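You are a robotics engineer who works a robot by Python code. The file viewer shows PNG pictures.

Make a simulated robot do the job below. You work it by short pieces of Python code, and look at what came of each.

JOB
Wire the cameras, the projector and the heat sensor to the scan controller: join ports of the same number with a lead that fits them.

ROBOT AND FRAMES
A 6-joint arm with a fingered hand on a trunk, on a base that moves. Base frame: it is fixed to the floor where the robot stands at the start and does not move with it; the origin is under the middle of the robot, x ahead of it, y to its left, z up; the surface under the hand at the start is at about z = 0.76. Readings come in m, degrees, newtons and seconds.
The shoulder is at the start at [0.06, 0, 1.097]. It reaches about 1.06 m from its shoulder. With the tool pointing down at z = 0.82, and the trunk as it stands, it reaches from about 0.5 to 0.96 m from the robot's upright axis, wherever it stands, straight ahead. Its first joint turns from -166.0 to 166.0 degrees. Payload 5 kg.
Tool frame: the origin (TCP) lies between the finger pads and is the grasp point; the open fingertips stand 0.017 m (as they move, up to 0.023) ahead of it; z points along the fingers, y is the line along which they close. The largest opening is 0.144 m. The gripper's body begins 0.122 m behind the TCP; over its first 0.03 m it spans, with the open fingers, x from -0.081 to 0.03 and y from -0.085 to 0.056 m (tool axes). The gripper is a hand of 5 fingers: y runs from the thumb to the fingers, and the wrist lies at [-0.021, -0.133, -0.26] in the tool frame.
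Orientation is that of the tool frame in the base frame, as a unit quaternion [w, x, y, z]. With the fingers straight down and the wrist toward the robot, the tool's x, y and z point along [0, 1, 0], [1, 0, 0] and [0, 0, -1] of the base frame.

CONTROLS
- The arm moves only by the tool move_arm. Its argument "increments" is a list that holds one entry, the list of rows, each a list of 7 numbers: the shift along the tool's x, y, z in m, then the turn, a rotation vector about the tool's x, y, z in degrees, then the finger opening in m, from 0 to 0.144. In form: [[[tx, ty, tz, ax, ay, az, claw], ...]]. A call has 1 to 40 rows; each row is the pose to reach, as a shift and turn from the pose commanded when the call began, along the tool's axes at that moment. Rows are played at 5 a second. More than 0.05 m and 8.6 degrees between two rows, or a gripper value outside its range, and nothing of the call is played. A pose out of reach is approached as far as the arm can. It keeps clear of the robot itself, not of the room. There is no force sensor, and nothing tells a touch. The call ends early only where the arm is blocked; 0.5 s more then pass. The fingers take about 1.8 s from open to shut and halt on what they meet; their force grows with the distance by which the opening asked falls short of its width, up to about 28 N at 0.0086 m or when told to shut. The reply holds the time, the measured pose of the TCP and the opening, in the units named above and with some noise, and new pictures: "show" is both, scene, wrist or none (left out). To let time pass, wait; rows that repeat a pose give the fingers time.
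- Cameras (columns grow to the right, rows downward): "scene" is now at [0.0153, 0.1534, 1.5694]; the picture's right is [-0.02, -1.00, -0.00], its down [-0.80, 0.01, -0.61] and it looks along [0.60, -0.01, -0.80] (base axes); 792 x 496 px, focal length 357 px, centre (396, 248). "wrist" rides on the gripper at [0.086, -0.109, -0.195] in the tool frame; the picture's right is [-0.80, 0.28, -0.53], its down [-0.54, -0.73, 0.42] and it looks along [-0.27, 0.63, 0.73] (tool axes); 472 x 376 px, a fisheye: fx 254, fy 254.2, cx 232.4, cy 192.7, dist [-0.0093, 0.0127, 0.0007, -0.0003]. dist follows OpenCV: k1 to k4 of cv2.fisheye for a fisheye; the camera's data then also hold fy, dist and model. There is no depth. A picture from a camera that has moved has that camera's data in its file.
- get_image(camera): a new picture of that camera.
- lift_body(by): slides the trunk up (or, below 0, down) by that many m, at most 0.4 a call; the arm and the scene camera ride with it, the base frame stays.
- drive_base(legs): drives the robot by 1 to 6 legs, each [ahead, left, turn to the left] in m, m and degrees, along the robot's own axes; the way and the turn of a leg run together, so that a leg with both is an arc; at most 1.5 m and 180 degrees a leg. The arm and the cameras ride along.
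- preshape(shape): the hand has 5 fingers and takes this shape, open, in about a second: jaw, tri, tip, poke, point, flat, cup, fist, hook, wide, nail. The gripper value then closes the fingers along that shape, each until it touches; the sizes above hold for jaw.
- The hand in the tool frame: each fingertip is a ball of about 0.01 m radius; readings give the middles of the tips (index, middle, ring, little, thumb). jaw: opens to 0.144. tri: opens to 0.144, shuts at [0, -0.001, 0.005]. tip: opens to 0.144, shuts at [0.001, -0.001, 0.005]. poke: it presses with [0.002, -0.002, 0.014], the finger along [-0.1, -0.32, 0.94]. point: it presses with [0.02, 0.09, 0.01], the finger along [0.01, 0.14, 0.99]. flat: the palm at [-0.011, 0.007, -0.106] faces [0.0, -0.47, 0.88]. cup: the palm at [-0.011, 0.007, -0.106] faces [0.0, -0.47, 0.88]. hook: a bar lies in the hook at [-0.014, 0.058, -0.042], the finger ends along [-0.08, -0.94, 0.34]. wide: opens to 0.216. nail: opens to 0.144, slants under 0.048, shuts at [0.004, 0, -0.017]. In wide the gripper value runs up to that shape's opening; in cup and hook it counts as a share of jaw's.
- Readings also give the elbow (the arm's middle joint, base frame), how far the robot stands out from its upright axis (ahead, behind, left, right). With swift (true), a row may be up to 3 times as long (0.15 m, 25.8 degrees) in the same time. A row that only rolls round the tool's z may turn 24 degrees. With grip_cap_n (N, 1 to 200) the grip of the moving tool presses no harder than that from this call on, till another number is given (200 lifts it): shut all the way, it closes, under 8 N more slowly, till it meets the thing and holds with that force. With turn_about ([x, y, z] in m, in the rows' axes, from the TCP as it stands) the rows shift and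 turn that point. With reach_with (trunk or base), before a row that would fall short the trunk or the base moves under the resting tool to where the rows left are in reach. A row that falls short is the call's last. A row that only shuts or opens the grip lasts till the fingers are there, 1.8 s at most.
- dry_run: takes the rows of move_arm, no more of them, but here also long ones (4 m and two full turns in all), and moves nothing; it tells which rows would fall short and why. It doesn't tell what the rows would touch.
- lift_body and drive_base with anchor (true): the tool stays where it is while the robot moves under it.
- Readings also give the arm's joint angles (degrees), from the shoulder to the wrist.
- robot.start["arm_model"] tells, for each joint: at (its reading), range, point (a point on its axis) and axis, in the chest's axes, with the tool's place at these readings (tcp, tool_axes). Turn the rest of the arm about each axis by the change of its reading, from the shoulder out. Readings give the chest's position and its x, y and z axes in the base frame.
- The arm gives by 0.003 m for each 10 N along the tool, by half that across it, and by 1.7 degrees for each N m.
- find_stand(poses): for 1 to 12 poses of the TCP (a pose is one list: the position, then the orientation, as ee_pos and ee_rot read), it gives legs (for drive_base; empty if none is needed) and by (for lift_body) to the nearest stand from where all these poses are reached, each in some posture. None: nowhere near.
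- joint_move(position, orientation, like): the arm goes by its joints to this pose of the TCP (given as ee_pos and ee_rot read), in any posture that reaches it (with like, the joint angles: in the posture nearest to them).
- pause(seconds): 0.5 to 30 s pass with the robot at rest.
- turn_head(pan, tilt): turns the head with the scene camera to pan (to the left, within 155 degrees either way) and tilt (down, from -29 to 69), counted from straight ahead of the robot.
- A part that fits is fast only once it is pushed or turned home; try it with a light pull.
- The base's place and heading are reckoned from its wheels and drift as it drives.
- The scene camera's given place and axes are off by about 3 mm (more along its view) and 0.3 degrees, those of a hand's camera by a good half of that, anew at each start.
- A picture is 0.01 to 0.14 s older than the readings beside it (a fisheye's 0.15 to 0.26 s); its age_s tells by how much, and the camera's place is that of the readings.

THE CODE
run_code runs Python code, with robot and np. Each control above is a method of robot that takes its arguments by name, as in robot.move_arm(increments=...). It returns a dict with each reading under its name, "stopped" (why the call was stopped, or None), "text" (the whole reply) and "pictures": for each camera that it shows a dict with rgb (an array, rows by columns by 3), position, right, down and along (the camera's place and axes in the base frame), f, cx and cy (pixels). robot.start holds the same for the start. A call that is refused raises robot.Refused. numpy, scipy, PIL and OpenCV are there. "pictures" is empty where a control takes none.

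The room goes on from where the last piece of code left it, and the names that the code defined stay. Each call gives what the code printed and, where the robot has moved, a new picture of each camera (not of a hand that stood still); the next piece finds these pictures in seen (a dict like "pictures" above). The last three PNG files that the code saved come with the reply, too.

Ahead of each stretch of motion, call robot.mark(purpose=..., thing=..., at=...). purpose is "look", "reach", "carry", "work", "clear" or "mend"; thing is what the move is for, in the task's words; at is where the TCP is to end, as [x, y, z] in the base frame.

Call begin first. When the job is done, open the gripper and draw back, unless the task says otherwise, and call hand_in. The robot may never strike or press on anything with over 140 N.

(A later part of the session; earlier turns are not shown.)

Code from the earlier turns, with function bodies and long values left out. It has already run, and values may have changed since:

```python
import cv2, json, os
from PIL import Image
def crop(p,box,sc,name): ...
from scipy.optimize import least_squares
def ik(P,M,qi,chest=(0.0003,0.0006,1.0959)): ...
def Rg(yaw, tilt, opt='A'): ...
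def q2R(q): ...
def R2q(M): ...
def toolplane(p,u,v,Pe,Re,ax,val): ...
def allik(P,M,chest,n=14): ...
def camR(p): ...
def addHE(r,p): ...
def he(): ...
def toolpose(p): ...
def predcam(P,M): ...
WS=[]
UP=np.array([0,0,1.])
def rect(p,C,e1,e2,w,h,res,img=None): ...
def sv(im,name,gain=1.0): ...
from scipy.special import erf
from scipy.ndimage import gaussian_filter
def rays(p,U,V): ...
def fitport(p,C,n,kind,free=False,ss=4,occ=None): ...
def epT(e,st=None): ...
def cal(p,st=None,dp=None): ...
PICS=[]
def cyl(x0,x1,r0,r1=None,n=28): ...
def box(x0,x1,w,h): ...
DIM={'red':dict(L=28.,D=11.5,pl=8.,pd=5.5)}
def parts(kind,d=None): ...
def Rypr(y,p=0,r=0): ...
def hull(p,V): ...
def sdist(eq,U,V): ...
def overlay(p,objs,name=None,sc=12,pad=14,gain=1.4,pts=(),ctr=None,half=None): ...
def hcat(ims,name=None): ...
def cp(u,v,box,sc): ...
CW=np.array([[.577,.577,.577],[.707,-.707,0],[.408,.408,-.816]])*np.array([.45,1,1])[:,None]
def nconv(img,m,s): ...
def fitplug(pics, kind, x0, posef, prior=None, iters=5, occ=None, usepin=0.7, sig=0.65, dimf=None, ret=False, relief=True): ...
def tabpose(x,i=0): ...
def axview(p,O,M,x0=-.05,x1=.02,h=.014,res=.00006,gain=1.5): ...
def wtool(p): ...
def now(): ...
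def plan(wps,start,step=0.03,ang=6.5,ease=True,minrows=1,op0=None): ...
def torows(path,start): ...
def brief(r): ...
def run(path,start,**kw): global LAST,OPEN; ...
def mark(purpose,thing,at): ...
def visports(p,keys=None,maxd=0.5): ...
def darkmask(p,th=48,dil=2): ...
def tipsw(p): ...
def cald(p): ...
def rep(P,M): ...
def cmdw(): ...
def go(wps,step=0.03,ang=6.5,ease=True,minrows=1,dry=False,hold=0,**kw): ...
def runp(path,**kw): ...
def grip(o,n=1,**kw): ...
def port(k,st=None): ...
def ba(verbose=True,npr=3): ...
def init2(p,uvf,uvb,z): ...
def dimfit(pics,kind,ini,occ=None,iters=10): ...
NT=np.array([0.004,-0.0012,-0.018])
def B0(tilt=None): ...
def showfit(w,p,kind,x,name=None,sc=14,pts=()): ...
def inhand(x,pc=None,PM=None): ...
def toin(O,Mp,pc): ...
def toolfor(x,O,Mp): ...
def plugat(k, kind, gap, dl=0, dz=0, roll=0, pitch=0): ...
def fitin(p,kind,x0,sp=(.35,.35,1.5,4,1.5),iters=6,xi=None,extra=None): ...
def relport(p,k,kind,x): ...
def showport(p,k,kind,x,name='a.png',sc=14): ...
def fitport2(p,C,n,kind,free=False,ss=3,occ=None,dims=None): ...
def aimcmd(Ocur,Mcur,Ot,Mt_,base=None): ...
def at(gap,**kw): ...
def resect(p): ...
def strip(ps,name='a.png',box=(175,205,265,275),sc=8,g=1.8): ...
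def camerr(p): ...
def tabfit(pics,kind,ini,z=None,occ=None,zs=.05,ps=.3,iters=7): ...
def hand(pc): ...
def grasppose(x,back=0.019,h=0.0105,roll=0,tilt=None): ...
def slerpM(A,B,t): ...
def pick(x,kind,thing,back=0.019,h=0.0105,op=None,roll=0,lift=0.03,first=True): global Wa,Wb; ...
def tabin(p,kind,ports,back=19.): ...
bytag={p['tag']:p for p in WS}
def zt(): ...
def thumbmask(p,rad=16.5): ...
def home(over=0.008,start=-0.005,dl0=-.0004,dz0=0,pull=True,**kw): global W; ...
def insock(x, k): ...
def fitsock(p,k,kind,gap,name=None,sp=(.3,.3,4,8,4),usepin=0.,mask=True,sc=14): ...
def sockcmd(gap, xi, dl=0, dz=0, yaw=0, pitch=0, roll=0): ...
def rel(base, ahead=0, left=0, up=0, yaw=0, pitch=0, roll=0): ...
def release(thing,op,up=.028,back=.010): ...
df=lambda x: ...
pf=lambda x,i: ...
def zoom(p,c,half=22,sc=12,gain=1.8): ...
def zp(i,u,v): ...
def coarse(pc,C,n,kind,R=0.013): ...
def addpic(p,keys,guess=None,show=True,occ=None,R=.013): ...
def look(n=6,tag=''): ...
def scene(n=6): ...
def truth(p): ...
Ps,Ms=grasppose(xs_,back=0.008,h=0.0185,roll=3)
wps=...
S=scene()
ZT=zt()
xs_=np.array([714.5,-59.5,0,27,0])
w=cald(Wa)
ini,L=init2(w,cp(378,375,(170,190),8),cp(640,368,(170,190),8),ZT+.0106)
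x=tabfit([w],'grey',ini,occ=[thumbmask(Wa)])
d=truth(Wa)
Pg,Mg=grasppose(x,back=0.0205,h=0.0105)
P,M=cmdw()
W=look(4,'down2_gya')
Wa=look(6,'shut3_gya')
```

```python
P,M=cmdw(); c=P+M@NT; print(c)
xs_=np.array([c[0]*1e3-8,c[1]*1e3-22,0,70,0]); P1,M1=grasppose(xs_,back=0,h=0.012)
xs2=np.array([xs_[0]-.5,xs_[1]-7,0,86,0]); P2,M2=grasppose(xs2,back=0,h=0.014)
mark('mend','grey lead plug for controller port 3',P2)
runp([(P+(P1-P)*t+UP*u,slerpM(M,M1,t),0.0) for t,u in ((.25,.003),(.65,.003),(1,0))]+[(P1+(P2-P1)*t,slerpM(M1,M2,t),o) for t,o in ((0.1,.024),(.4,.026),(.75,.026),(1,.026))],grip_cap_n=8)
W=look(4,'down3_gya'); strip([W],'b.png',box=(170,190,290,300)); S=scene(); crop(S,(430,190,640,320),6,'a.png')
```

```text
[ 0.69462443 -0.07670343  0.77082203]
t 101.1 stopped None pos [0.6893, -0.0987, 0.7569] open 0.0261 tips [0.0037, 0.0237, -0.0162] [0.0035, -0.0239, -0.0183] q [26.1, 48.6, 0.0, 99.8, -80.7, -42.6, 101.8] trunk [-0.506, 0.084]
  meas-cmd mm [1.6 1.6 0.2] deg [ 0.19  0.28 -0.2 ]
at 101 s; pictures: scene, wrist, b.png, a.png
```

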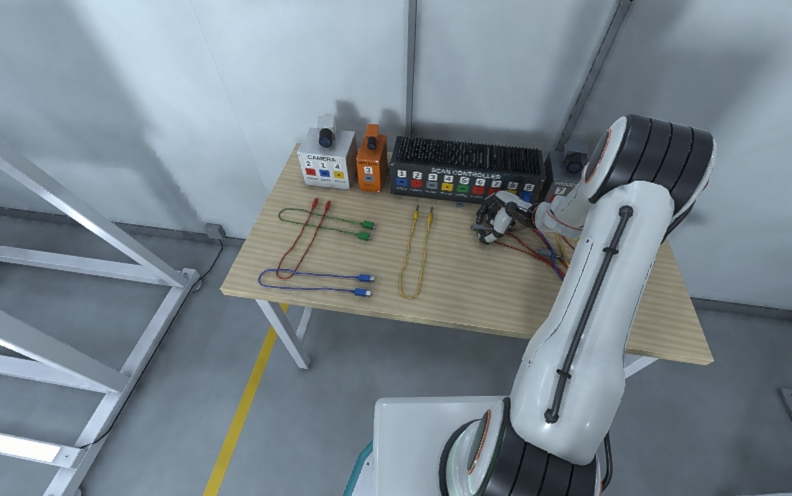

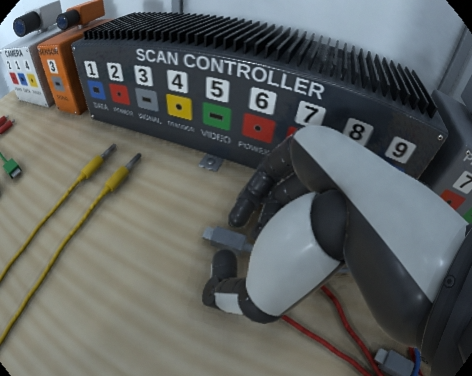

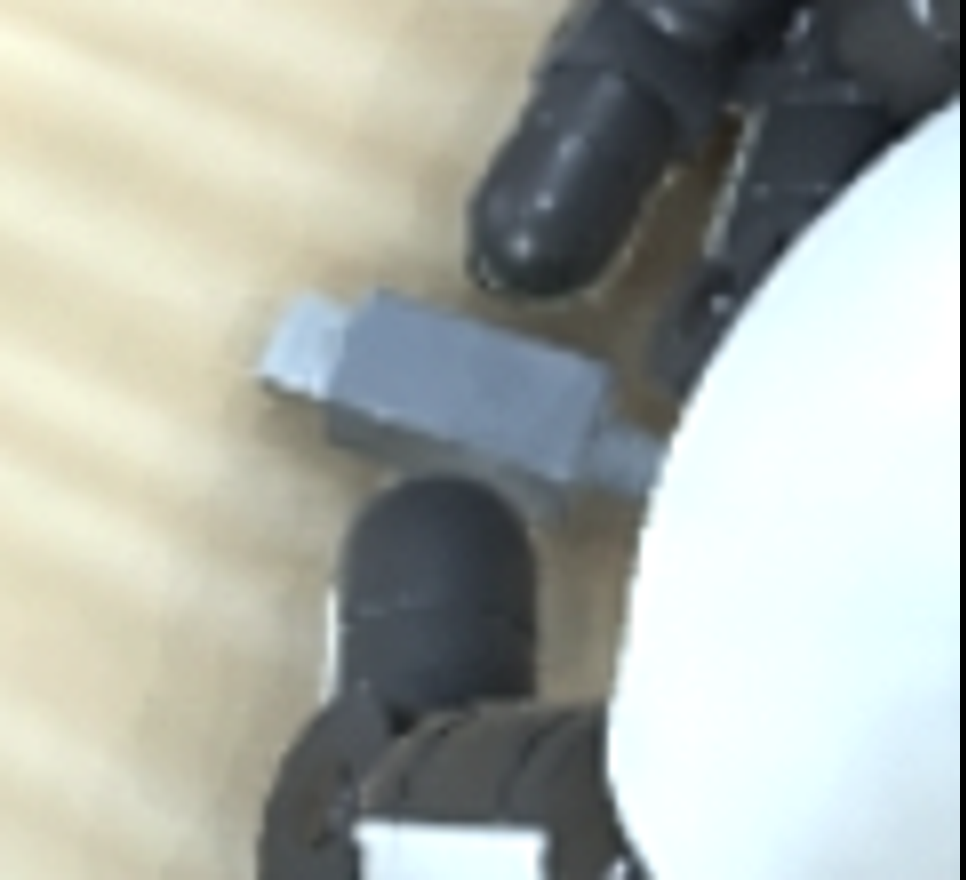

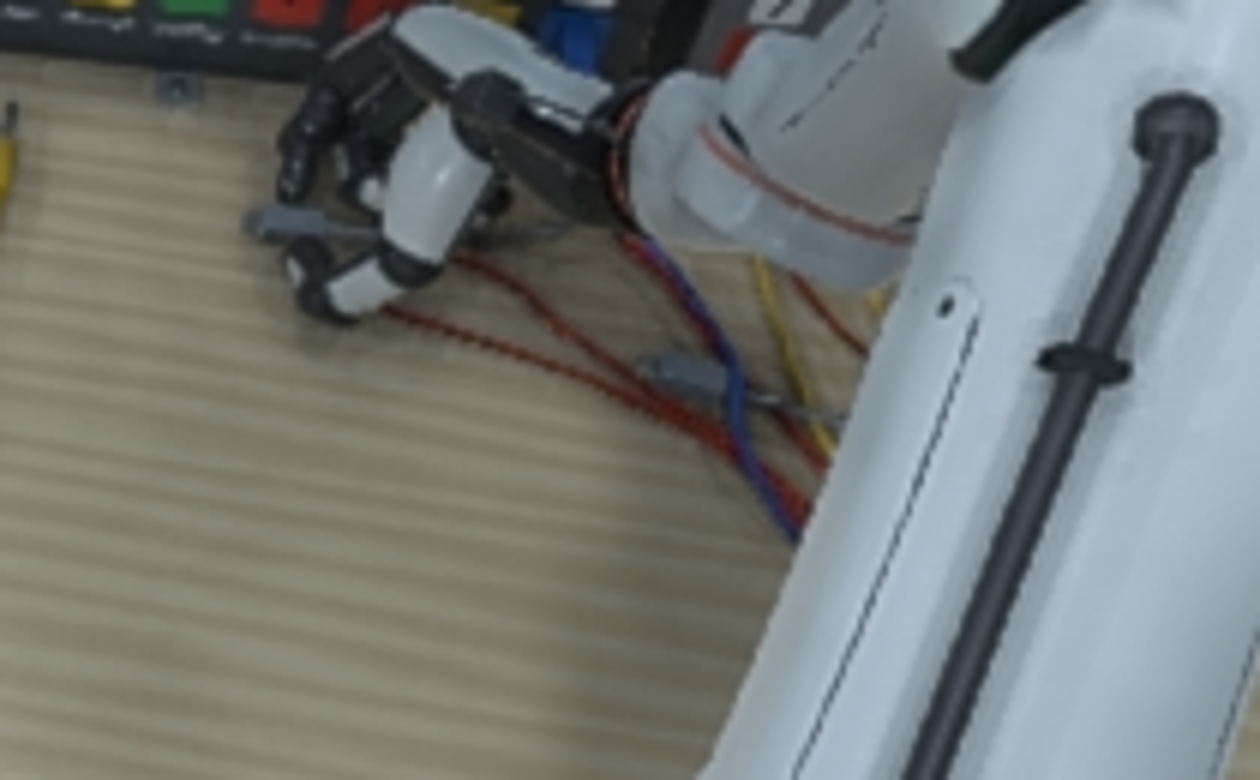

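```python
addpic(W,['c2','c3','c4','c5','c6']); ba(npr=1); ZT=zt(); w=cald(W); d=truth(W)
ini,L=init2(w,cp(355,343,(170,190),8),cp(590,425,(170,190),8),ZT+.0106); print(L)
x,sd,rms=fitplug([w],'grey',[ini[0],ini[1],0,ini[2],29.4,15,10.6,9,12],pf,prior=lambda x:[x[2]/.05,(x[4]-29.4)/.3,(x[5]-15)/.3,(x[6]-10.6)/1,(x[7]-9)/.7,(x[8]-12)/.5],dimf=df,iters=8,usepin=1,occ=[thumbmask(W)]); print(x.round(2),sd.round(2))
x=tabfit([w],'grey',ini,occ=[thumbmask(W)]); overlay(w,[('grey',*tabpose(x))],'a.png',gain=1.7); print(toin(*tabpose(x),w).round(1))
Pg,Mg=grasppose(x,back=0.020,h=0.0105); Pg[:2]-=d[:2]*.5; P,M=cmdw()
mark('reach','grey lead plug for controller port 3',Pg)
runp([(P+(Pg-P)*t,slerpM(M,Mg,t),o) for t,o in ((.5,.023),(1,.02))])
grip(0.0,1,grip_cap_n=8); Wa=look(6,'shut4_gya'); xin0=tabin(Wa,'grey',['c2','c3','c4','c5','c6'],back=20); truth(Wa); showfit(cald(Wa),Wa,'grey',xin0,'b.png');
```

```text
c2 [-0.78  0.93] rms 4.2  | c3 [-0.62  0.84] rms 4.0  | c4 [-0.41  0.73] rms 5.9  | c5 [-0.44  0.64] rms 4.2  | c6 [-0.46  0.53] rms 4.8  | 
w [ 1.78  1.8  -0.69] [-0.2   0.13 -0.13] sd [0.3  0.78 0.97] [0.05 0.05 0.05]
s [4.15 0.98 4.29] [-0.36  0.03 -0.07] z 0.8192 +- 0.0013 ctl [ 0.7964 -0.0601] -9.89 ep {0: [0.0, 0.0, 0.0]}
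  down3_gya 5 rms px 0.03 max 0.07 [-0.18  0.07  0.35] [-0.054 -0.025 -0.076]
true-cmd (ahead,left,up) [0.86 1.95 0.12] rot [ 0.13  0.34 -0.06]
0.027866775573586192
[690.71 -86.5   -0.    81.81  28.89  15.1   10.56   8.86  10.02] [0.19 0.13 0.05 0.31 0.19 0.26 0.52 0.15 0.17]
grey table pose [689.93 -86.36 765.54  84.09   0.03] sd [0.09 0.08 0.05 0.33 0.29] rms 0.32
[17.7 -0.9 -8.9 -1.9 -0.1 -0.3]
t 102.2 stopped None pos [0.6901, -0.1013, 0.7539] open 0.0191 tips [0.0046, 0.0168, -0.0173] [0.0026, -0.0185, -0.0196] q [25.9, 48.4, 0.0, 100.6, -78.6, -41.0, 100.2] trunk [-0.506, 0.084]
  meas-cmd mm [1.1 0.5 0.7] deg [-0.18  0.35 -0.04]
t 103.2 stopped None pos [0.6898, -0.1013, 0.7544] open 0.0141 tips [0.0037, 0.0168, -0.0176] [0.0038, -0.0183, -0.0193] q [25.9, 48.3, 0.0, 100.6, -78.7, -41.0, 100.4] trunk [-0.506, 0.084]
  meas-cmd mm [0.8 0.5 1.2] deg [-0.01  0.49 -0.  ]
c2 [-2.78  0.31] rms 4.1  | c3 [-2.26  0.17] rms 4.0  | c4 [-1.85  0.03] rms 5.9  | c5 [-1.65 -0.16] rms 3.9  | c6 [-1.5  -0.31] rms 4.7  | 
resect [-0.48 -0.23 -0.33] [ 0.05 -0.16 -0.21] px [-0.04 -0.   -0.    0.01  0.04  0.03 -0.01 -0.02 -0.01 -0.02]
grey table pose [689.83 -86.48 765.54  86.51   0.06] sd [0.1  0.07 0.05 0.34 0.29] rms 0.38
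in hand (table) [19.58 -0.93 -6.65  2.38  0.09 -0.38]
true-cmd (ahead,left,up) [0.26 1.27 1.43] rot [-0.07  0.38  0.04]
at 103 s; pictures: scene, wrist, a.png, b.png
```

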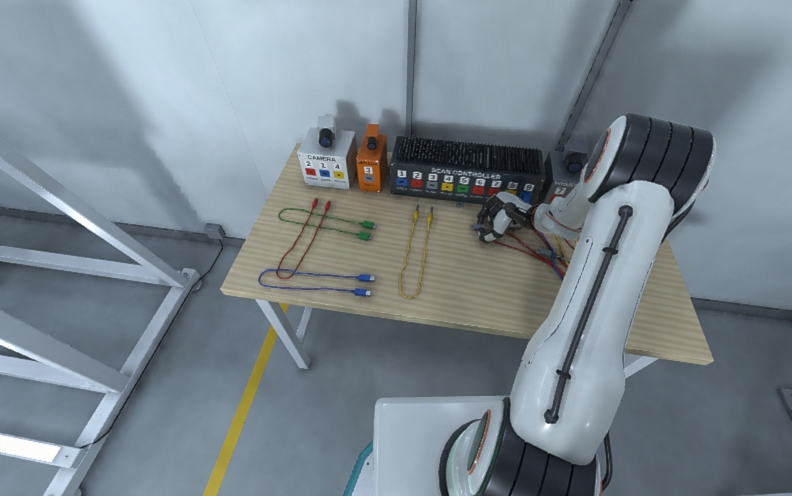

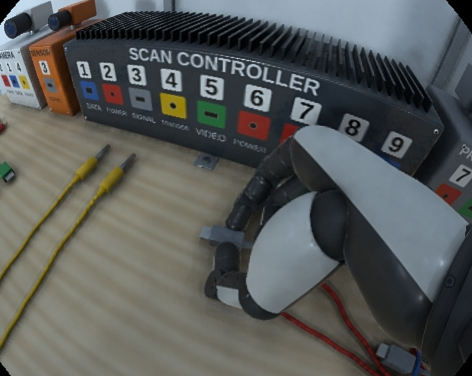

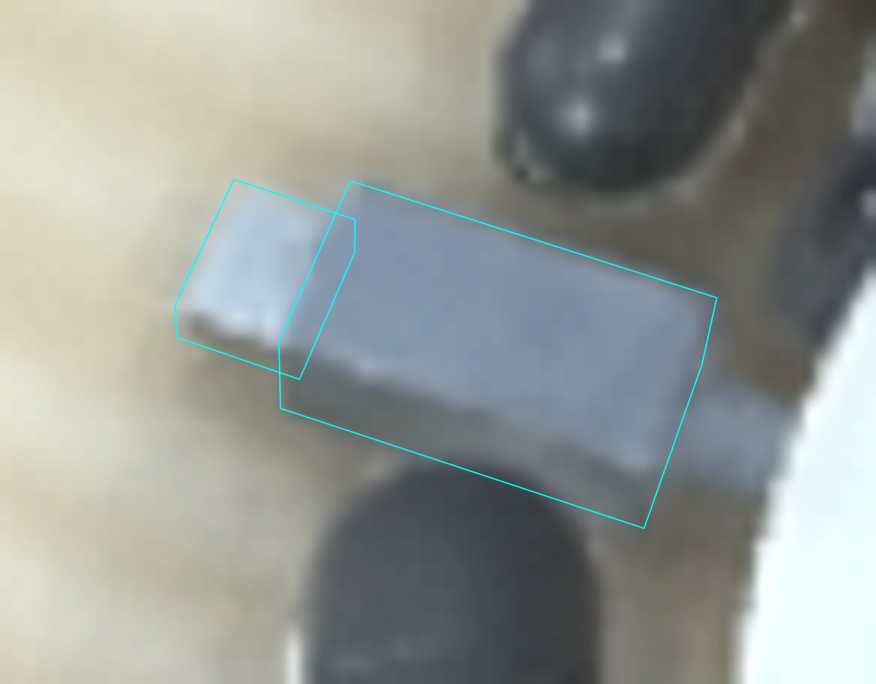

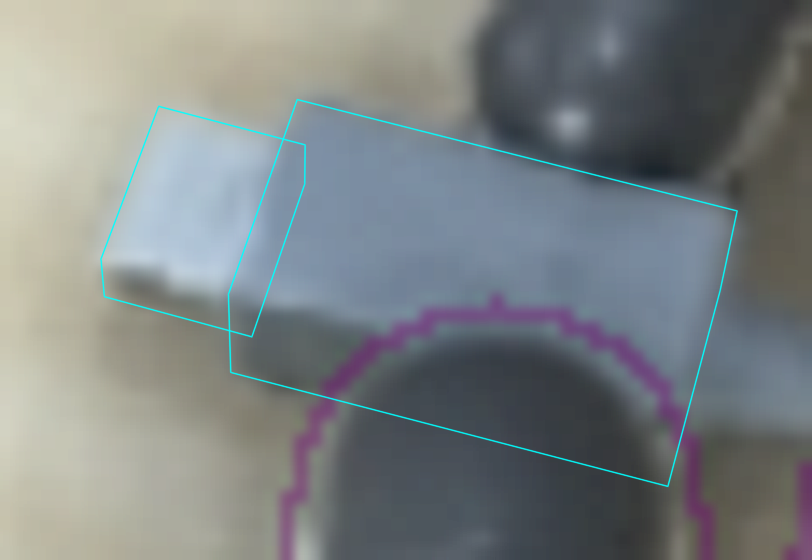

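```python
k='c3'; kind='grey'; n=port(k)[1]; lft=np.cross(UP,n); DIM['grey'].update(L=29.1,pw=11.)
Pt,Mt=toolfor(xin0,*plugat(k,kind,0.012)); P,M=cmdw()
wps=[(P+[0,0.002,.015],M,0.0),(P*.55+Pt*.45+[-.015,0,.02],slerpM(M,Mt,.5),0.0),(Pt-n*0.02,Mt,0.0),(Pt,Mt,0.0)]
go(wps,dry=True)
mark('carry','grey lead plug to controller port 3',Pt)
go(wps,step=0.02,ang=6,grip_cap_n=200)
W=look(8,'pre_c3'); print(visports(W)); addpic(W,['c2','c3','c4','c5']); ba(npr=1); truth(W)
xin=fitin(W,kind,xin0); O,Mp=relport(W,k,kind,xin); showport(W,k,kind,xin)
```

```text
18 every row is in reach
fingertips at the last pose, as now bent (base frame): [[0.771, 0.022, 0.824], [0.731, 0.052, 0.871], [0.707, 0.06, 0.868], [0.689, 0.065, 0.866], [0.776, 0.056, 0.827]]
t 108.5 stopped None pos [0.779, 0.0363, 0.8054] open 0.01 tips [0.0041, 0.0152, -0.0157] [0.0059, -0.0168, -0.0179] q [-18.1, 53.3, 0.0, 80.1, 142.9, -69.9, 5.7] trunk [-0.506, 0.084]
  meas-cmd mm [ 1.4  0.1 -2.9] deg [-0.09  0.11  0.11]
['c1', 'c2', 'c3', 'c4', 'c5', 'c6', 'c7']
c2 [-1.34 -1.77] rms 3.1  | c3 [-1.89 -1.71] rms 3.1  | c4 [-2.17 -1.28] rms 3.2  | c5 [-2.69 -1.13] rms 2.7  | 
w [ 1.7   1.74 -0.66] [-0.21  0.12 -0.15] sd [0.29 0.76 0.94] [0.05 0.05 0.05]
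s [4.11 0.93 4.63] [-0.36  0.03 -0.07] z 0.8192 +- 0.0012 ctl [ 0.7964 -0.0601] -9.88 ep {0: [0.0, 0.0, 0.0]}
  pre_c3 4 rms px 0.02 max 0.04 [-0.41  0.23  0.31] [-0.125 -0.045  0.06 ]
true-cmd (ahead,left,up) [ 1.01 -0.56 -1.99] rot [-0.07  0.09  0.04]
in hand [21.99 -0.37 -6.72 -4.1   8.02 -0.35] rms 0.53
tip: ahead -9.02 left -3.41 up 2.14  ypr [-6.49  7.81 -0.05]
at 109 s; pictures: scene, wrist, a.png
```

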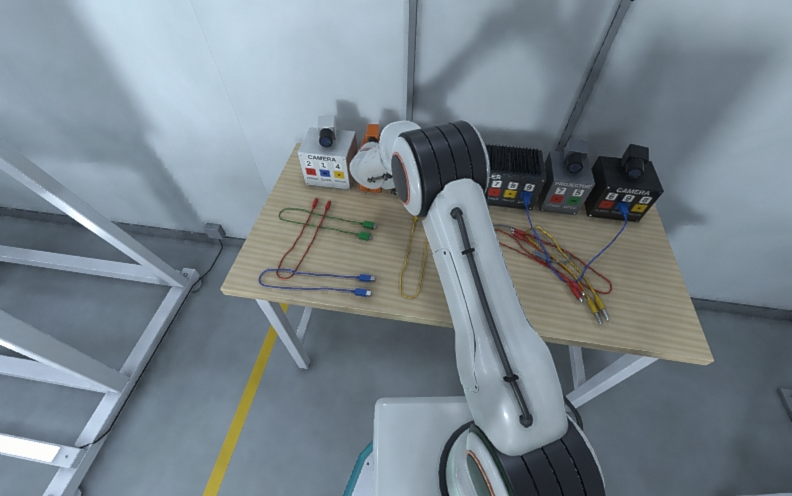

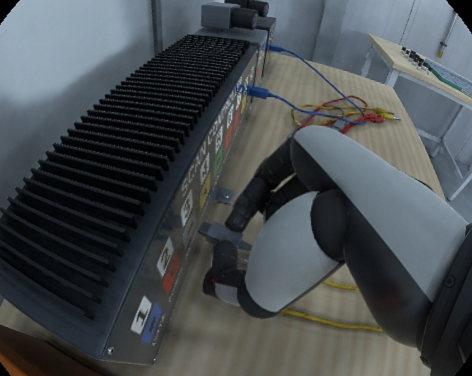

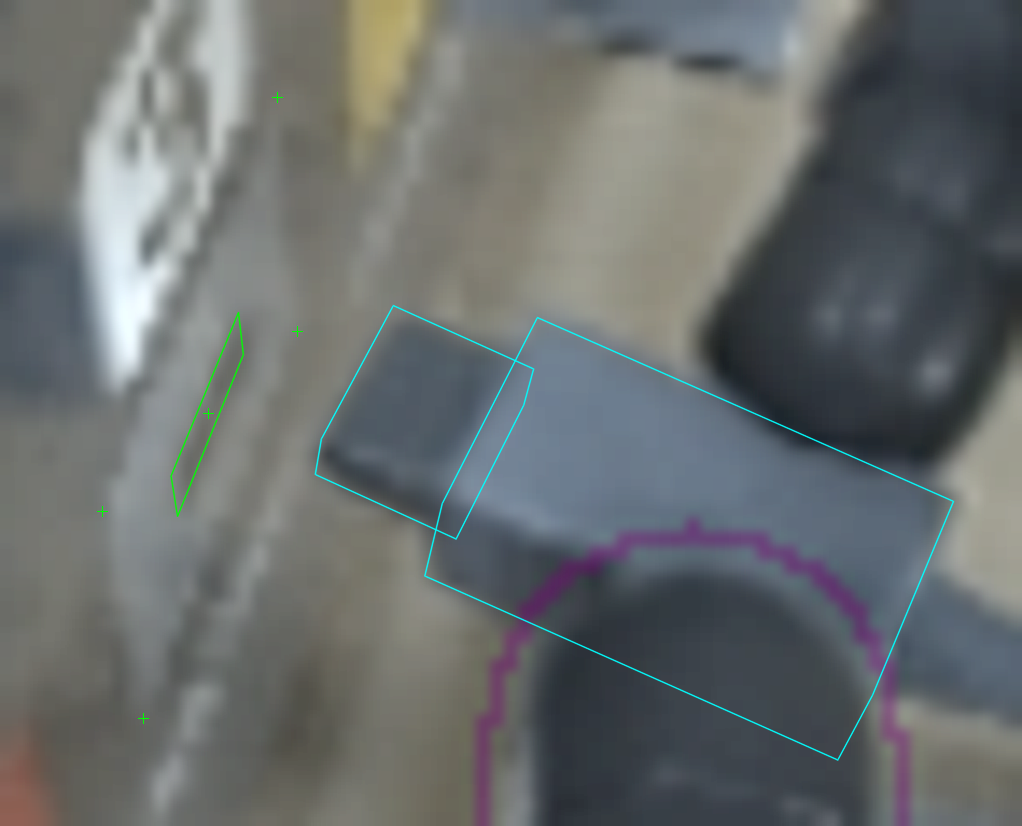

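```python
def fitplug(pics,kind,x0,posef,prior=None,iters=5,occ=None,usepin=0.7,sig=0.65,dimf=None,relief=True):
    x=np.array(x0,float); flat='W' in DIM[kind]
    def regions(p,x,i):
        # convex regions, far to near
        O,M=posef(x,i); d=dimf(x) if dimf else DIM[kind]; ps=parts(kind,d); c=M.T@(p['position']-O); pf_=c[0]>0
        pin=ps[1].copy(); pin[:,0]=np.maximum(pin[:,0],0) if pf_ else pin[:,0]
        def top(v): return v[v[:,2]>0]
        b=[('b',ps[0])]+([('b',top(ps[0]))] if flat else []); q=[('p',pin)]+([('p',top(pin))] if flat else [])
        rs=b+q if pf_ else q+b
        return [(t,hull(p,O+v@M.T)) for t,v in rs],hull(p,O+ps[2]@M.T)
    for it in range(iters):
        pre=[]
        for i,p in enumerate(pics):
            rs,hr=regions(p,x,i); al=np.vstack([h[0] for t,h in rs]); H,Wd=p['rgb'].shape[:2]
            u0,v0=np.maximum(al.min(0)-7,0).astype(int);u1,v1=np.minimum(al.max(0)+8,[Wd,H]).astype(int)
            U,V=np.meshgrid(np.arange(u0,u1),np.arange(v0,v1)); img=p['rgb'][v0:v1,u0:u1].astype(float)@CW.T
            ds=[sdist(h[1],U,V) for t,h in rs]; db=np.min([d for d,(t,h) in zip(ds,rs) if t=='b'],0); dp_=np.min([d for d,(t,h) in zip(ds,rs) if t=='p'],0)
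            ok=np.ones(U.shape,bool) if occ is None or occ[i] is None else ~occ[i][v0:v1,u0:u1]
            if relief: ok&=~((sdist(hr[1],U,V)<2.0)&(db>-1.5))
            # visible weight of each region and of the background
            A=[.5-.5*erf(d/sig/1.414) for d in ds]; wts=[]; rem=np.ones(U.shape)
            for a in A[::-1]: wts.insert(0,a*rem); rem=rem*(1-a)
            Fs=[]
            for wv in wts+[rem]:
                m=(np.clip((wv-.55)/.43,0,1)**3)*ok+1e-4*wv*ok+1e-9
                s=1.4; den=gaussian_filter(m,s)+1e-3*gaussian_filter(m,4); Fs.append((gaussian_filter(img*m[...,None],(s,s,0))+1e-3*gaussian_filter(img*m[...,None],(4,4,0)))/den[...,None])
            band=ok&(np.min(np.abs(ds),0)<2.0)
            w=np.where((dp_<2)&(db>1.5),usepin,1.0)[band]*p.get('wt',1.0)
            pre.append((U[band][None].astype(float),V[band][None].astype(float),img[band],[F[band] for F in Fs],w,len(rs)))
        def f(x):
            out=[]
            for i,(p,(U,V,I,Fs,w,nr)) in enumerate(zip(pics,pre)):
                rs,_=regions(p,x,i); m=Fs[-1]
                for (t,h),F in zip(rs,Fs):
                    a=(.5-.5*erf(sdist(h[1],U,V)[0]/sig/1.414))[:,None]; m=a*F+(1-a)*m
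                out.append(((m-I)*w[:,None]).ravel()/5.)
            if prior: out.append(np.asarray(prior(x),float))
            return np.concatenate(out)
        r=least_squares(f,x,loss='soft_l1',f_scale=1.5,max_nfev=10); x=r.x
    sd=np.sqrt(np.diag(np.linalg.pinv(r.jac.T@r.jac)))
    return x,sd,np.sqrt(np.mean(r.fun**2))
pA,pB=bytag['down3_gya'],bytag['shut4_gya']
for p in (pA,pB):
    w=cald(p); x,sd,rms=fitplug([w],'grey',[690,-86.4,0,85,29.1,15,10.6,9,11],pf,prior=lambda x:[x[2]/.05,(x[4]-29.3)/.5,(x[5]-15)/.5,(x[6]-10.6)/1,(x[7]-9)/.7,(x[8]-11)/1],dimf=df,iters=12,usepin=1,occ=[thumbmask(p)]); print(x.round(2),sd.round(2),rms)
xin0=tabin(pB,'grey',None,back=20)
fitin(pB,kind,xin0,sp=(.35,.35,5,10,1.5),iters=12)
for xi in ([22,-.4,-6.7,-4,8,0],[22,-.4,-6.7,-7,2,0],[22,-.4,-6.7,-1,14,0]): xin=fitin(W,kind,xin0,sp=(.35,.35,5,10,1.5),iters=14,xi=xi)
print(pB['thumb'],W['thumb']); strip([pB,W],'a.png',box=(190,210,260,270),sc=11,g=2.);
```

```text
[689.46 -86.96  -0.    83.32  28.37  15.18  11.17   9.15  11.78] [0.14 0.1  0.05 0.24 0.16 0.09 0.32 0.12 0.13] 0.2970957744375495
[689.45 -87.1   -0.    86.2   28.39  14.78  11.16   9.41  11.78] [0.14 0.1  0.05 0.29 0.16 0.13 0.34 0.12 0.13] 0.38828223458518785
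grey table pose [689.46 -86.83 765.53  87.23   0.19] sd [0.06 0.06 0.05 0.28 0.33] rms 0.39
in hand (table) [19.34 -0.82 -6.71  3.13  0.22 -0.38]
in hand [19.51 -0.83 -6.76  5.78  5.19  0.42] rms 0.38
in hand [22.   -0.19 -6.86 -7.55  2.41  3.48] rms 0.43
in hand [22.   -0.19 -6.86 -7.55  2.41  3.48] rms 0.43
in hand [22.24 -0.36 -6.9  -1.77 12.81  1.23] rms 0.47
[227.4462278  253.65387947] [224.10412521 251.34819076]
at 109 s; pictures: a.png
```

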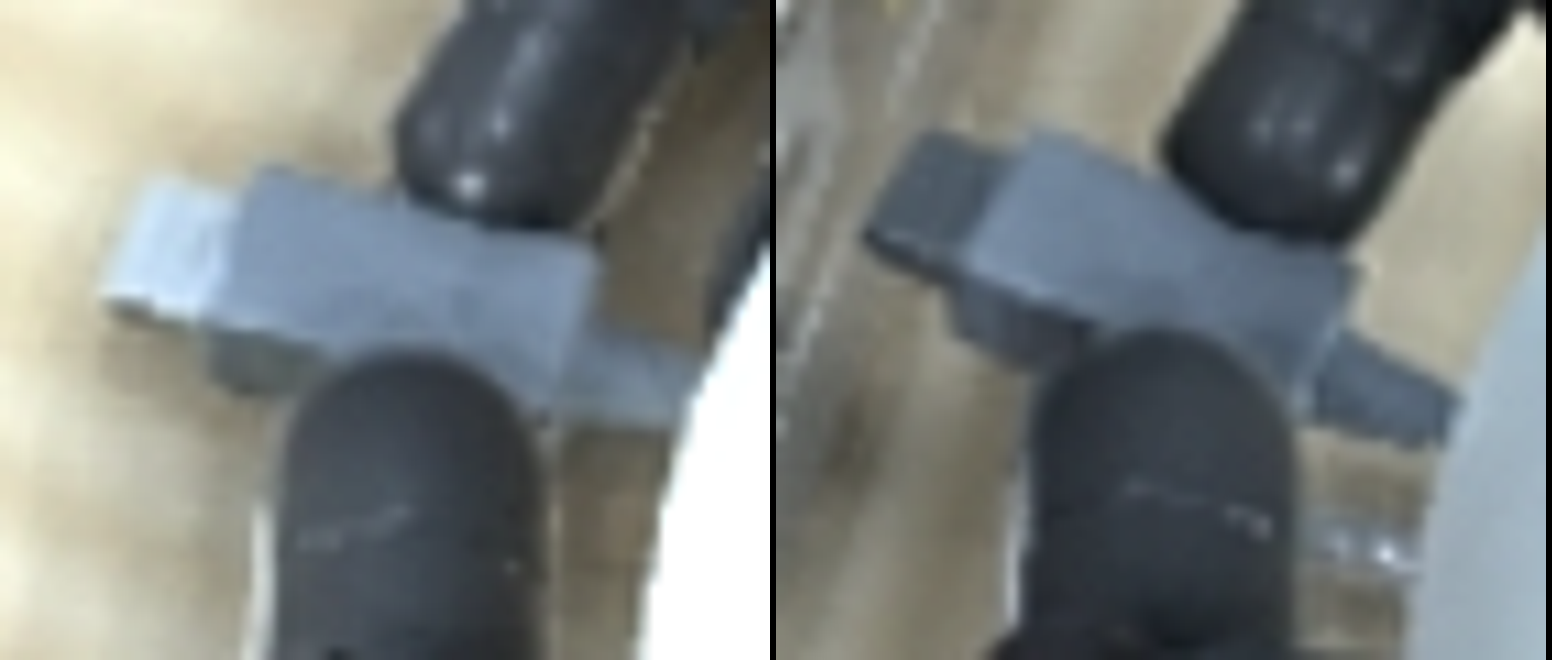

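```python
DIM['grey'].update(L=28.4,W=15.,H=11.1,pl=9.3,pw=11.8,ph=5.)
xin0=tabin(pB,'grey',None,back=20)
def scan(p,kind,x0,xi,ps,spos=.35):
    w=cald(p); m=thumbmask(p); out=[]
    for pt in ps:
        x1=np.array(xi,float); x1[3]+=(pt-x1[4])*.53; x1[4]=pt
        x,sd,rms=fitplug([w],kind,x1,lambda x,i:inhand(x,w),prior=lambda x:[(x[1]-x0[1])/spos*2.5,(x[2]-x0[2])/spos*2.5,(x[4]-pt)*20,(x[5]-x0[5])*1.5],iters=6,occ=[m]); out.append((rms,x))
        print('  pitch',pt,'rms %.4f'%rms,x.round(2))
    return out
scan(pB,kind,xin0,xin0,[-6,-3,0,3,6]); print(); o=scan(W,kind,xin0,[22,-.4,-6.7,-4,8,0],[0,3,6,9,12,15])
```

```text
grey table pose [689.43 -87.08 765.79  86.26   0.08] sd [0.06 0.06 0.05 0.26 0.3 ] rms 0.36
in hand (table) [19.07 -0.48 -6.43  2.15  0.12 -0.38]
  pitch -6 rms 0.3756 [19.05 -0.46 -6.41 -0.93 -5.99 -0.1 ]
  pitch -3 rms 0.3603 [19.03 -0.47 -6.43  0.64 -3.    0.05]
  pitch 0 rms 0.3559 [19.05 -0.48 -6.45  2.21  0.    0.22]
  pitch 3 rms 0.3528 [19.12 -0.48 -6.45  3.77  3.    0.26]
  pitch 6 rms 0.3534 [19.26 -0.48 -6.46  5.39  6.    0.33]

  pitch 0 rms 0.3918 [21.72  0.24 -6.51 -9.62  0.    2.9 ]
  pitch 3 rms 0.3951 [21.65  0.25 -6.53 -8.2   3.    2.88]
  pitch 6 rms 0.4046 [21.66  0.28 -6.56 -6.89  5.99  2.64]
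  pitch 9 rms 0.4129 [21.68  0.23 -6.59 -5.25  8.99  2.18]
  pitch 12 rms 0.4218 [21.78  0.22 -6.61 -3.68 11.99  1.68]
  pitch 15 rms 0.4755 [21.9   0.19 -6.61 -2.01 14.99  1.25]
at 109 s; pictures: none, as the robot has not moved
```

```python
from scipy.ndimage import map_coordinates
def edgefit(p,c,angs,r0,r1,sign=1):
    g=p['rgb'].astype(float).mean(-1); pts=[]
    for a in np.radians(angs):
        rr=np.arange(r0,r1,.1); pr=map_coordinates(g,[c[1]+rr*np.sin(a),c[0]+rr*np.cos(a)],order=3); d=np.gradient(gaussian_filter(pr,3))*10
        i=np.argmax(d*sign)
        if d[i]*sign>3 and 2<i<len(rr)-3: pts.append(c+rr[i]*np.array([np.cos(a),np.sin(a)]))
    return np.array(pts)
def fingers(p):
    thumbmask(p); c=np.array(p['thumb'],float)
    for it in range(2):
        pts=edgefit(p,c,np.r_[-200:-140:6,-40:25:6,-130:-50:10],8.5,16)
        c=least_squares(lambda c:np.linalg.norm(pts-c,axis=1)-12.2,c,loss='cauchy',f_scale=.4).x
    ci=np.array([235.,221.5])
    for it in range(3):
        pts=edgefit(p,ci,np.r_[110:215:7,10:70:8],5.5,13)
        ci=least_squares(lambda c:np.linalg.norm(pts-c,axis=1)-9.3,ci,loss='cauchy',f_scale=.4).x
    return c,ci
rows=[]
for t,kd,b in [('shut_b2a','blue',17.3),('lift_b2a','blue',17.5),('pre_c9','blue',17.5),('in_c9','blue',17),('shut','blue',19),('pre_d9','blue',19),('in_d9','blue',16.7),('back_d9','blue',18),('in_d9b','blue',17),('regrip','blue',20.4),('push_d9','blue',18),('shut4_gya','grey',19),('pre_c3','grey',21.7)]:
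    p=bytag[t]; w=cald(p); c,ci=fingers(p)
    y0={'in_d9':6,'push_d9':5,'pre_c3':-9,'back_d9':-4,'shut_b2a':4,'lift_b2a':4}.get(t,0)
    x,sd,rms=fitplug([w],kd,[b,-.5,-6.6,y0,0,0],lambda x,i:inhand(x,w),prior=lambda x:[(x[2]+6.6)*20,x[4]*20,x[5]*3],iters=7,occ=[thumbmask(p)],usepin=.3)
    print('%-10s thumb %s index %s du %.2f  yaw(pitch0) %.2f lat %.2f s %.2f'%(t,c.round(2),ci.round(2),c[0]-ci[0],x[3],x[1],x[0])); rows.append((c[0]-ci[0],x[3]))
```

```text
shut_b2a   thumb [226.1  255.24] index [234.71 222.68] du -8.61  yaw(pitch0) 5.10 lat 0.11 s 17.24
lift_b2a   thumb [226.16 254.99] index [234.5 222.3] du -8.34  yaw(pitch0) 4.21 lat -0.10 s 17.42
pre_c9     thumb [226.2  253.33] index [234.41 223.15] du -8.21  yaw(pitch0) 1.86 lat 0.12 s 17.37
in_c9      thumb [226.14 252.96] index [234.46 222.94] du -8.31  yaw(pitch0) 0.97 lat 0.06 s 17.19
shut       thumb [225.99 255.12] index [234.77 222.81] du -8.77  yaw(pitch0) 0.60 lat -0.00 s 18.80
pre_d9     thumb [225.63 253.57] index [233.96 223.57] du -8.33  yaw(pitch0) -2.89 lat 0.61 s 19.40
Traceback (most recent call last):
  File "code78", line 22, in <module>
    p=bytag[t]; w=cald(p); c,ci=fingers(p)
      ~~~~~^^^
KeyError: 'in_d9'
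at 109 s; pictures: none, as the robot has not moved
```

```python
bytag={p['tag']:p for p in WS}
for t,kd,b in [('in_d9','blue',16.7),('back_d9','blue',18),('in_d9b','blue',17),('regrip','blue',20.4),('push_d9','blue',18),('shut4_gya','grey',19),('pre_c3','grey',21.7)]:
    p=bytag[t]; w=cald(p); c,ci=fingers(p)
    y0={'in_d9':6,'push_d9':5,'pre_c3':-9,'back_d9':-4,'shut_b2a':4,'lift_b2a':4}.get(t,0)
    x,sd,rms=fitplug([w],kd,[b,-.5,-6.6,y0,0,0],lambda x,i:inhand(x,w),prior=lambda x:[(x[2]+6.6)*20,x[4]*20,x[5]*3],iters=7,occ=[thumbmask(p)],usepin=.3)
    print('%-10s thumb %s index %s du %.2f  yaw(pitch0) %.2f lat %.2f s %.2f'%(t,c.round(2),ci.round(2),c[0]-ci[0],x[3],x[1],x[0]))
w=cald(W); im=W['rgb'][195:265,165:245].astype(float); im=np.clip((im-40)*3.2,0,255).astype(np.uint8)
Image.fromarray(im).resize((1120,980),Image.BICUBIC).save('a.png')
```

```text
in_d9      thumb [228.44 253.23] index [233.38 222.78] du -4.93  yaw(pitch0) 5.62 lat -0.33 s 16.70
back_d9    thumb [224.37 251.87] index [234.48 223.18] du -10.11  yaw(pitch0) -4.92 lat 0.40 s 18.10
in_d9b     thumb [225.2  252.78] index [231.73 220.73] du -6.53  yaw(pitch0) -1.46 lat 0.33 s 17.21
regrip     thumb [226.43 252.66] index [234.01 221.88] du -7.58  yaw(pitch0) -0.13 lat -0.65 s 20.66
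push_d9    thumb [229.28 253.51] index [234.49 222.53] du -5.20  yaw(pitch0) 4.29 lat -0.59 s 18.29
shut4_gya  thumb [226.83 253.66] index [234.7  222.38] du -7.88  yaw(pitch0) 2.12 lat -0.57 s 19.06
pre_c3     thumb [224.54 251.61] index [234.84 222.02] du -10.31  yaw(pitch0) -11.11 lat 0.49 s 21.84
at 109 s; pictures: a.png
```

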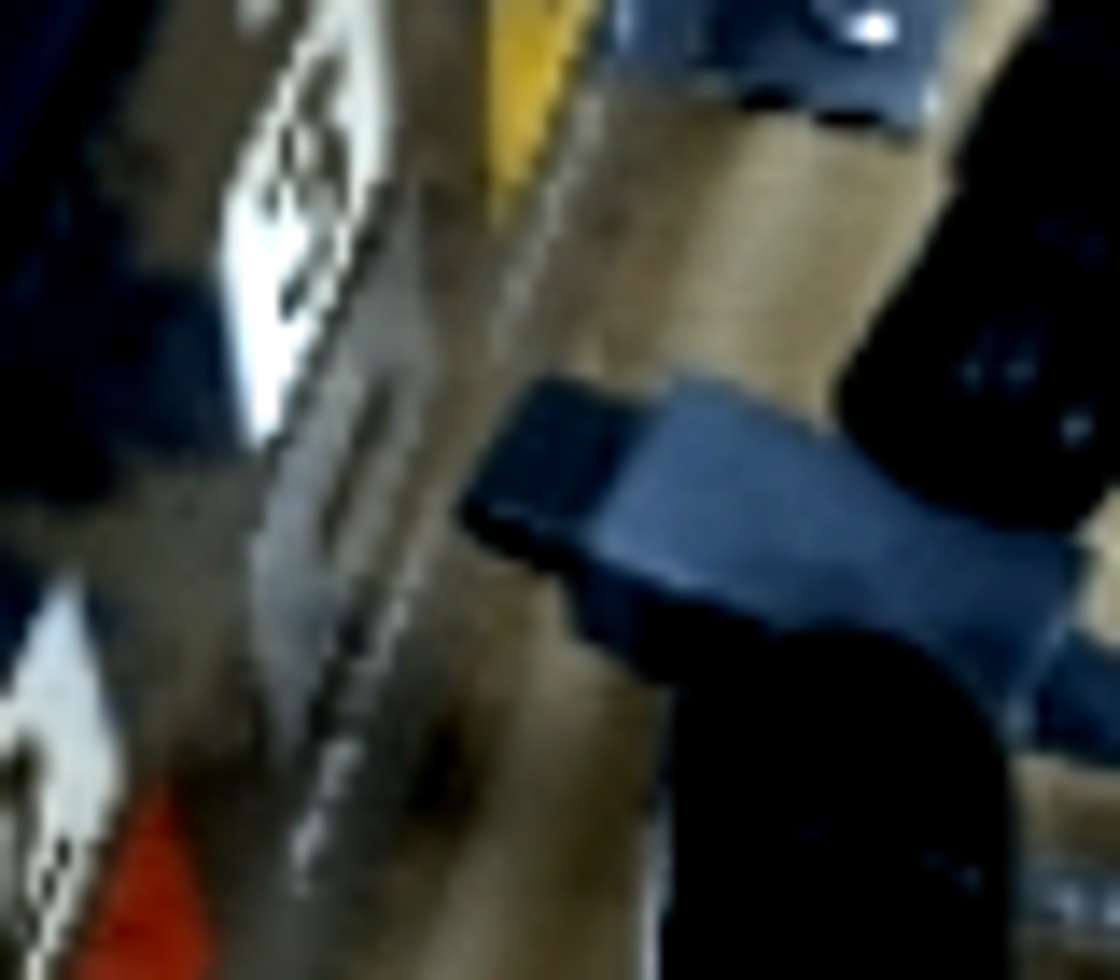

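```python
def topview(p,kind,x,res=.00006,gain=2.2):
    w=cald(p); O,M=inhand(x,w); d=DIM[kind]; h=d.get('H',0)/2e3
    im,A,B=rect(w,O+M[:,2]*h-M[:,0]*.012,M[:,0],-M[:,1],.027,.011,res); im=np.clip((im-25)*gain,0,255).astype(np.uint8).copy()
    for xx in (-d['L'],0,d['pl']):
        c=int((xx*1e-3+.039)/res); 
        for r0 in range(0,im.shape[0],24): cv2.line(im,(c,r0),(c,r0+6),(255,255,0),1)
    for yy in (-1,1):
        r_=int((yy*d.get('W',d.get('D'))/2e3+.011)/res)
        for c0 in range(0,im.shape[1],24): cv2.line(im,(c0,r_),(c0+6,r_),(255,255,0),1)
    return im
a=[topview(pB,kind,[19.05,-.48,-6.45,2.2,0,0]),topview(W,kind,[21.72,.24,-6.5,-10.2,0,0]),topview(W,kind,[21.68,.23,-6.59,-5.25,9,0])]
Image.fromarray(np.vstack(a)).save('a.png')
```

```text
at 109 s; pictures: a.png
```

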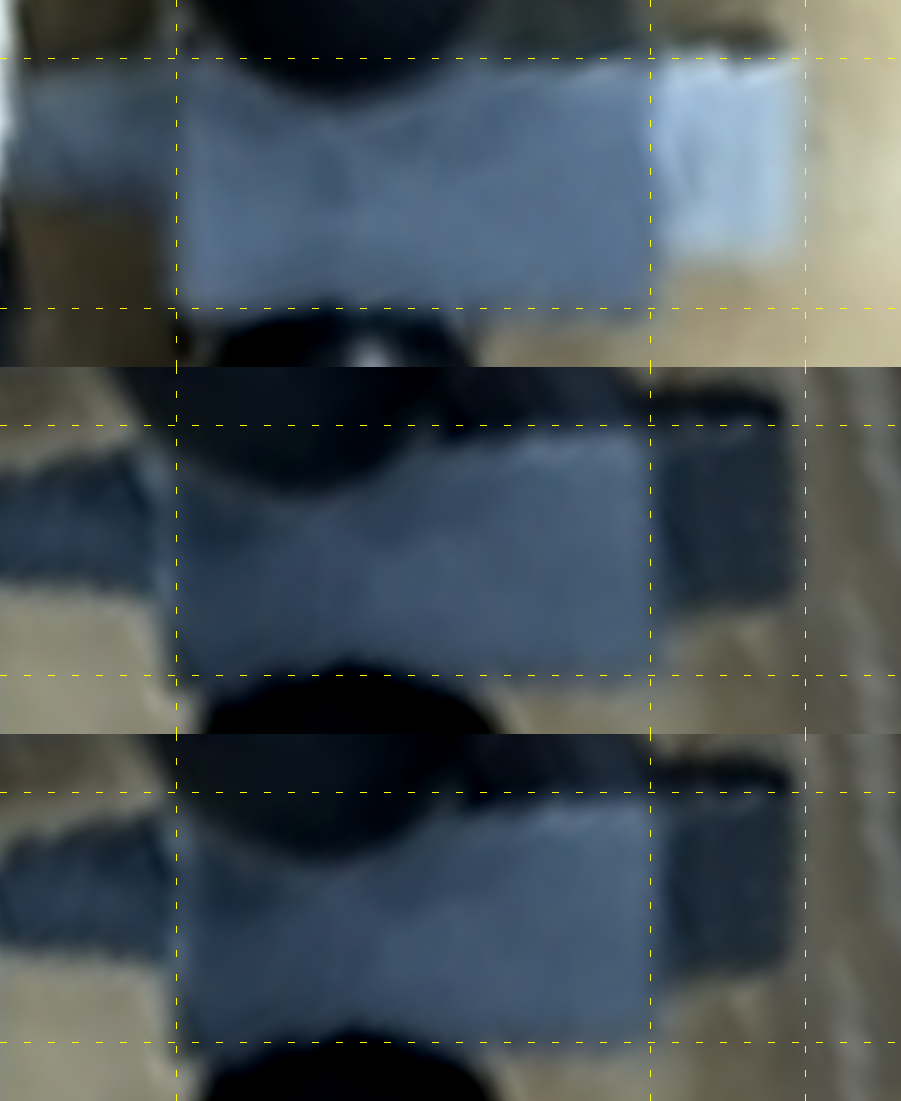

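```python
xin=np.array([21.8,.1,-6.59,-5.25,9,0.5]); O,Mp=relport(W,k,kind,xin)
REF=(O,Mp,cmdw()); B=cmdw(); T=at(.003)
mark('work','grey lead plug into controller port 3',at(-0.009)[0])
runp([(B[0]+(T[0]-B[0])*t-n*.002*np.sin(np.pi*t),slerpM(B[1],T[1],t),0.0) for t in (.2,.5,.8,.95,1)])
W=look(8,'near_c3'); addpic(W,['c2','c4','c5']); resect(W); truth(W)
def fitp(p,kind,x0,pitch,xi=None,sl=.35):
    w=cald(p); x,sd,rms=fitplug([w],kind,x0 if xi is None else xi,lambda x,i:inhand(x,w),prior=lambda x:[(x[1]-x0[1])/sl*2.5,(x[2]-x0[2])*25,(x[4]-pitch)*20,(x[5]-x0[5])*2],iters=7,occ=[thumbmask(p)])
    c,ci=fingers(p); print('in hand',x.round(2),'rms %.2f du %.2f'%(rms,c[0]-ci[0])); return x
x2=fitp(W,kind,xin,9); O,Mp=relport(W,k,kind,x2); showport(W,k,kind,x2); Image.fromarray(topview(W,kind,x2)).save('b.png')
```

```text
tip: ahead -9.04 left -3.56 up 2.82  ypr [-7.65  8.79  0.79]
t 110.1 stopped None pos [0.7835, 0.0369, 0.8096] open 0.0101 tips [0.0041, 0.0152, -0.0157] [0.0051, -0.0172, -0.0176] q [-15.9, 52.5, 0.0, 77.6, 147.7, -68.4, -12.0] trunk [-0.506, 0.084]
  meas-cmd mm [ 1.9  1.5 -0. ] deg [-0.21 -0.01 -0.  ]
c2 [1.03 2.94] rms 2.8  | c4 [3.69 4.04] rms 3.2  | c5 [5.35 5.64] rms 2.1  | 
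resect [ 0.47 -0.42 -0.16] [-0.13  0.06  0.09] px [-0.04  0.07  0.11 -0.3  -0.07  0.25]
true-cmd (ahead,left,up) [0.61 0.9  1.49] rot [ 0.05 -0.05 -0.02]
in hand [20.9   0.07 -6.59 -1.33  8.99  1.4 ] rms 0.34 du -9.97
tip: ahead -4.11 left 3.34 up 3.68  ypr [3.8  0.11 1.63]
at 111 s; pictures: scene, wrist, a.png, b.png
```

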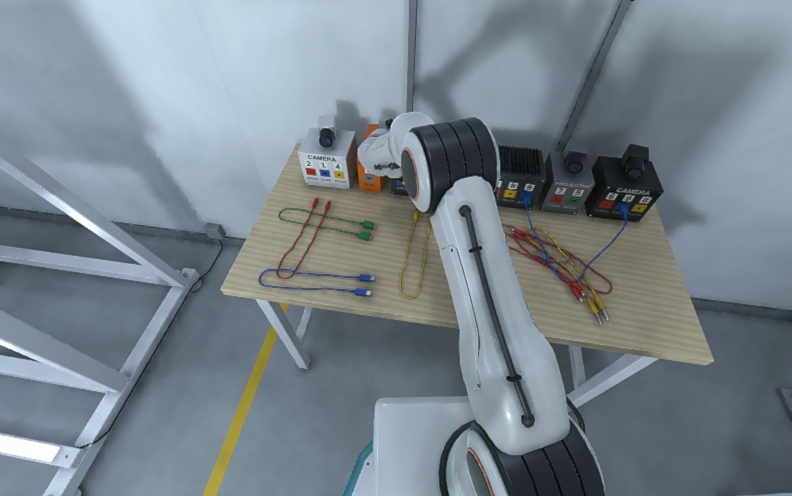

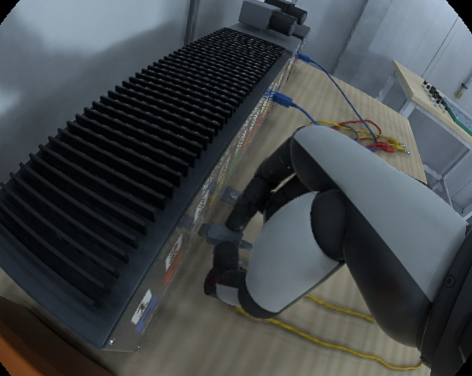

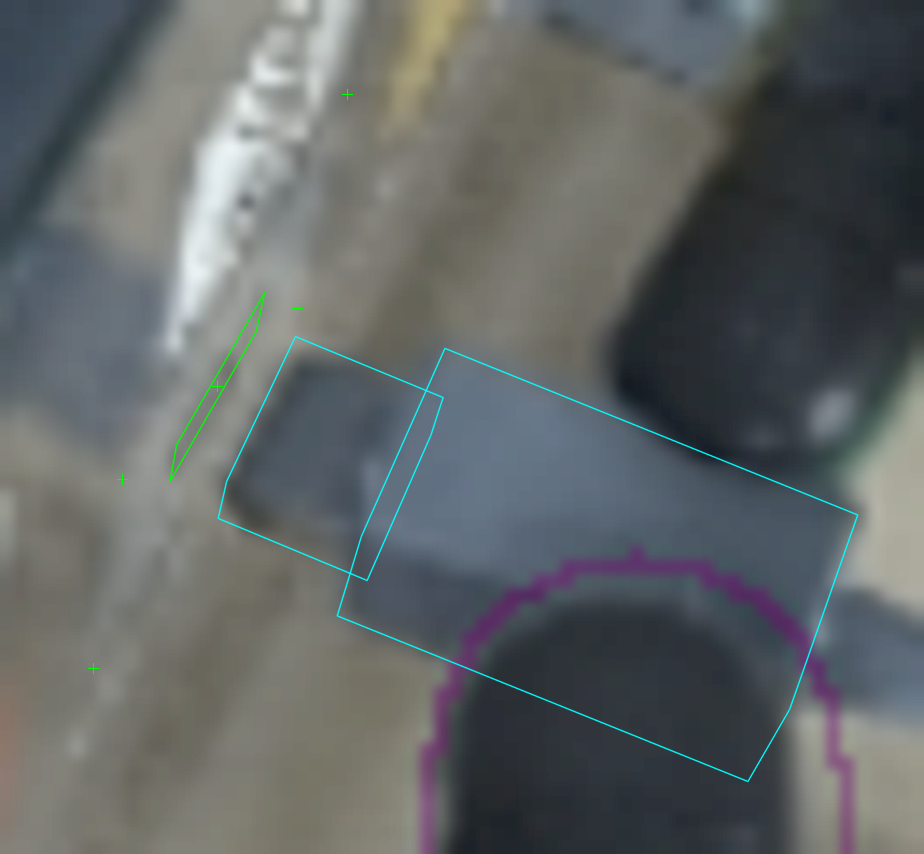

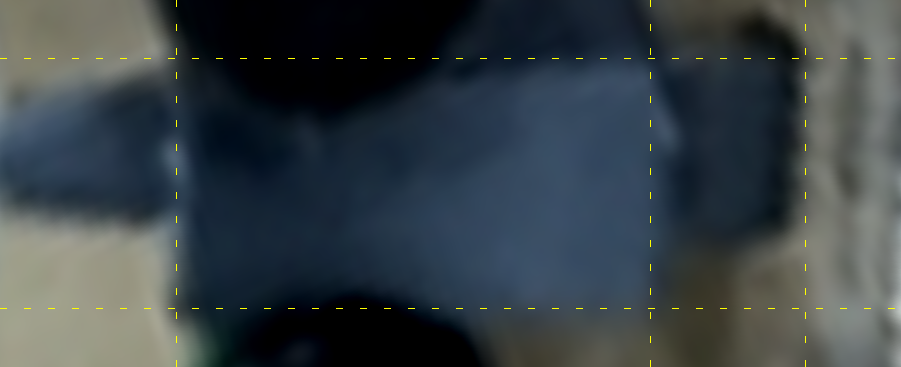

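```python
def grab(cam,n=6):
    ps=[]
    for i in range(n+14):
        p=robot.get_image(camera=cam)['pictures'][cam]
        if ps and (np.abs(p['position']-ps[-1]['position']).max()>0 or p['age_s']!=ps[-1]['age_s']): ps=[]
        ps.append(p)
        if len(ps)>=n: break
    p=dict(ps[-1]); p['rgb']=np.mean([q['rgb'].astype(float) for q in ps],0).round().astype(np.uint8)
    if i+1>n: print('(settled after %d pictures)'%(i+1-len(ps)))
    return p
PICS.remove(W) if False else PICS.__setitem__(slice(None),[p for p in PICS if p is not W])
W=look(8,'near_c3'); addpic(W,['c1','c2','c4','c5']); resect(W); truth(W); camerr(W)
x2=fitp(W,kind,x2,9); O,Mp=relport(W,k,kind,x2); showport(W,k,kind,x2)
x3=x2.copy(); x3[3]-=3.2; x3[4]=3; x3=fitp(W,kind,x3,3); relport(W,k,kind,x3)
Image.fromarray(np.vstack([topview(pB,kind,[19.05,-.48,-6.45,2.2,0,0]),topview(W,kind,x2),topview(W,kind,x3)])).save('b.png')
```

```text
c1 [0.8  2.43] rms 3.5  | c2 [1.   2.89] rms 2.8  | c4 [3.61 3.97] rms 3.2  | c5 [5.57 5.85] rms 2.2  | 
resect [0.11 0.15 0.58] [-0.01  0.13  0.09] px [ 0.1  -0.13 -0.17  0.24  0.1  -0.32 -0.02  0.21]
true-cmd (ahead,left,up) [0.7  0.5  0.77] rot [-0.09 -0.05 -0.04]
cam-cmd: ahead 1.2 left 0.9 up 1.2 rot [-0.07 -0.07  0.11]
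in hand [20.91  0.06 -6.6  -1.27  8.99  2.05] rms 0.34 du -9.91
tip: ahead -4.01 left 2.94 up 2.94  ypr [3.84 0.1  2.14]
in hand [20.92  0.08 -6.6  -4.58  3.    2.48] rms 0.31 du -9.91
tip: ahead -4.09 left 1.22 up -0.22  ypr [ 0.54 -5.89  2.07]
at 111 s; pictures: a.png, b.png
```

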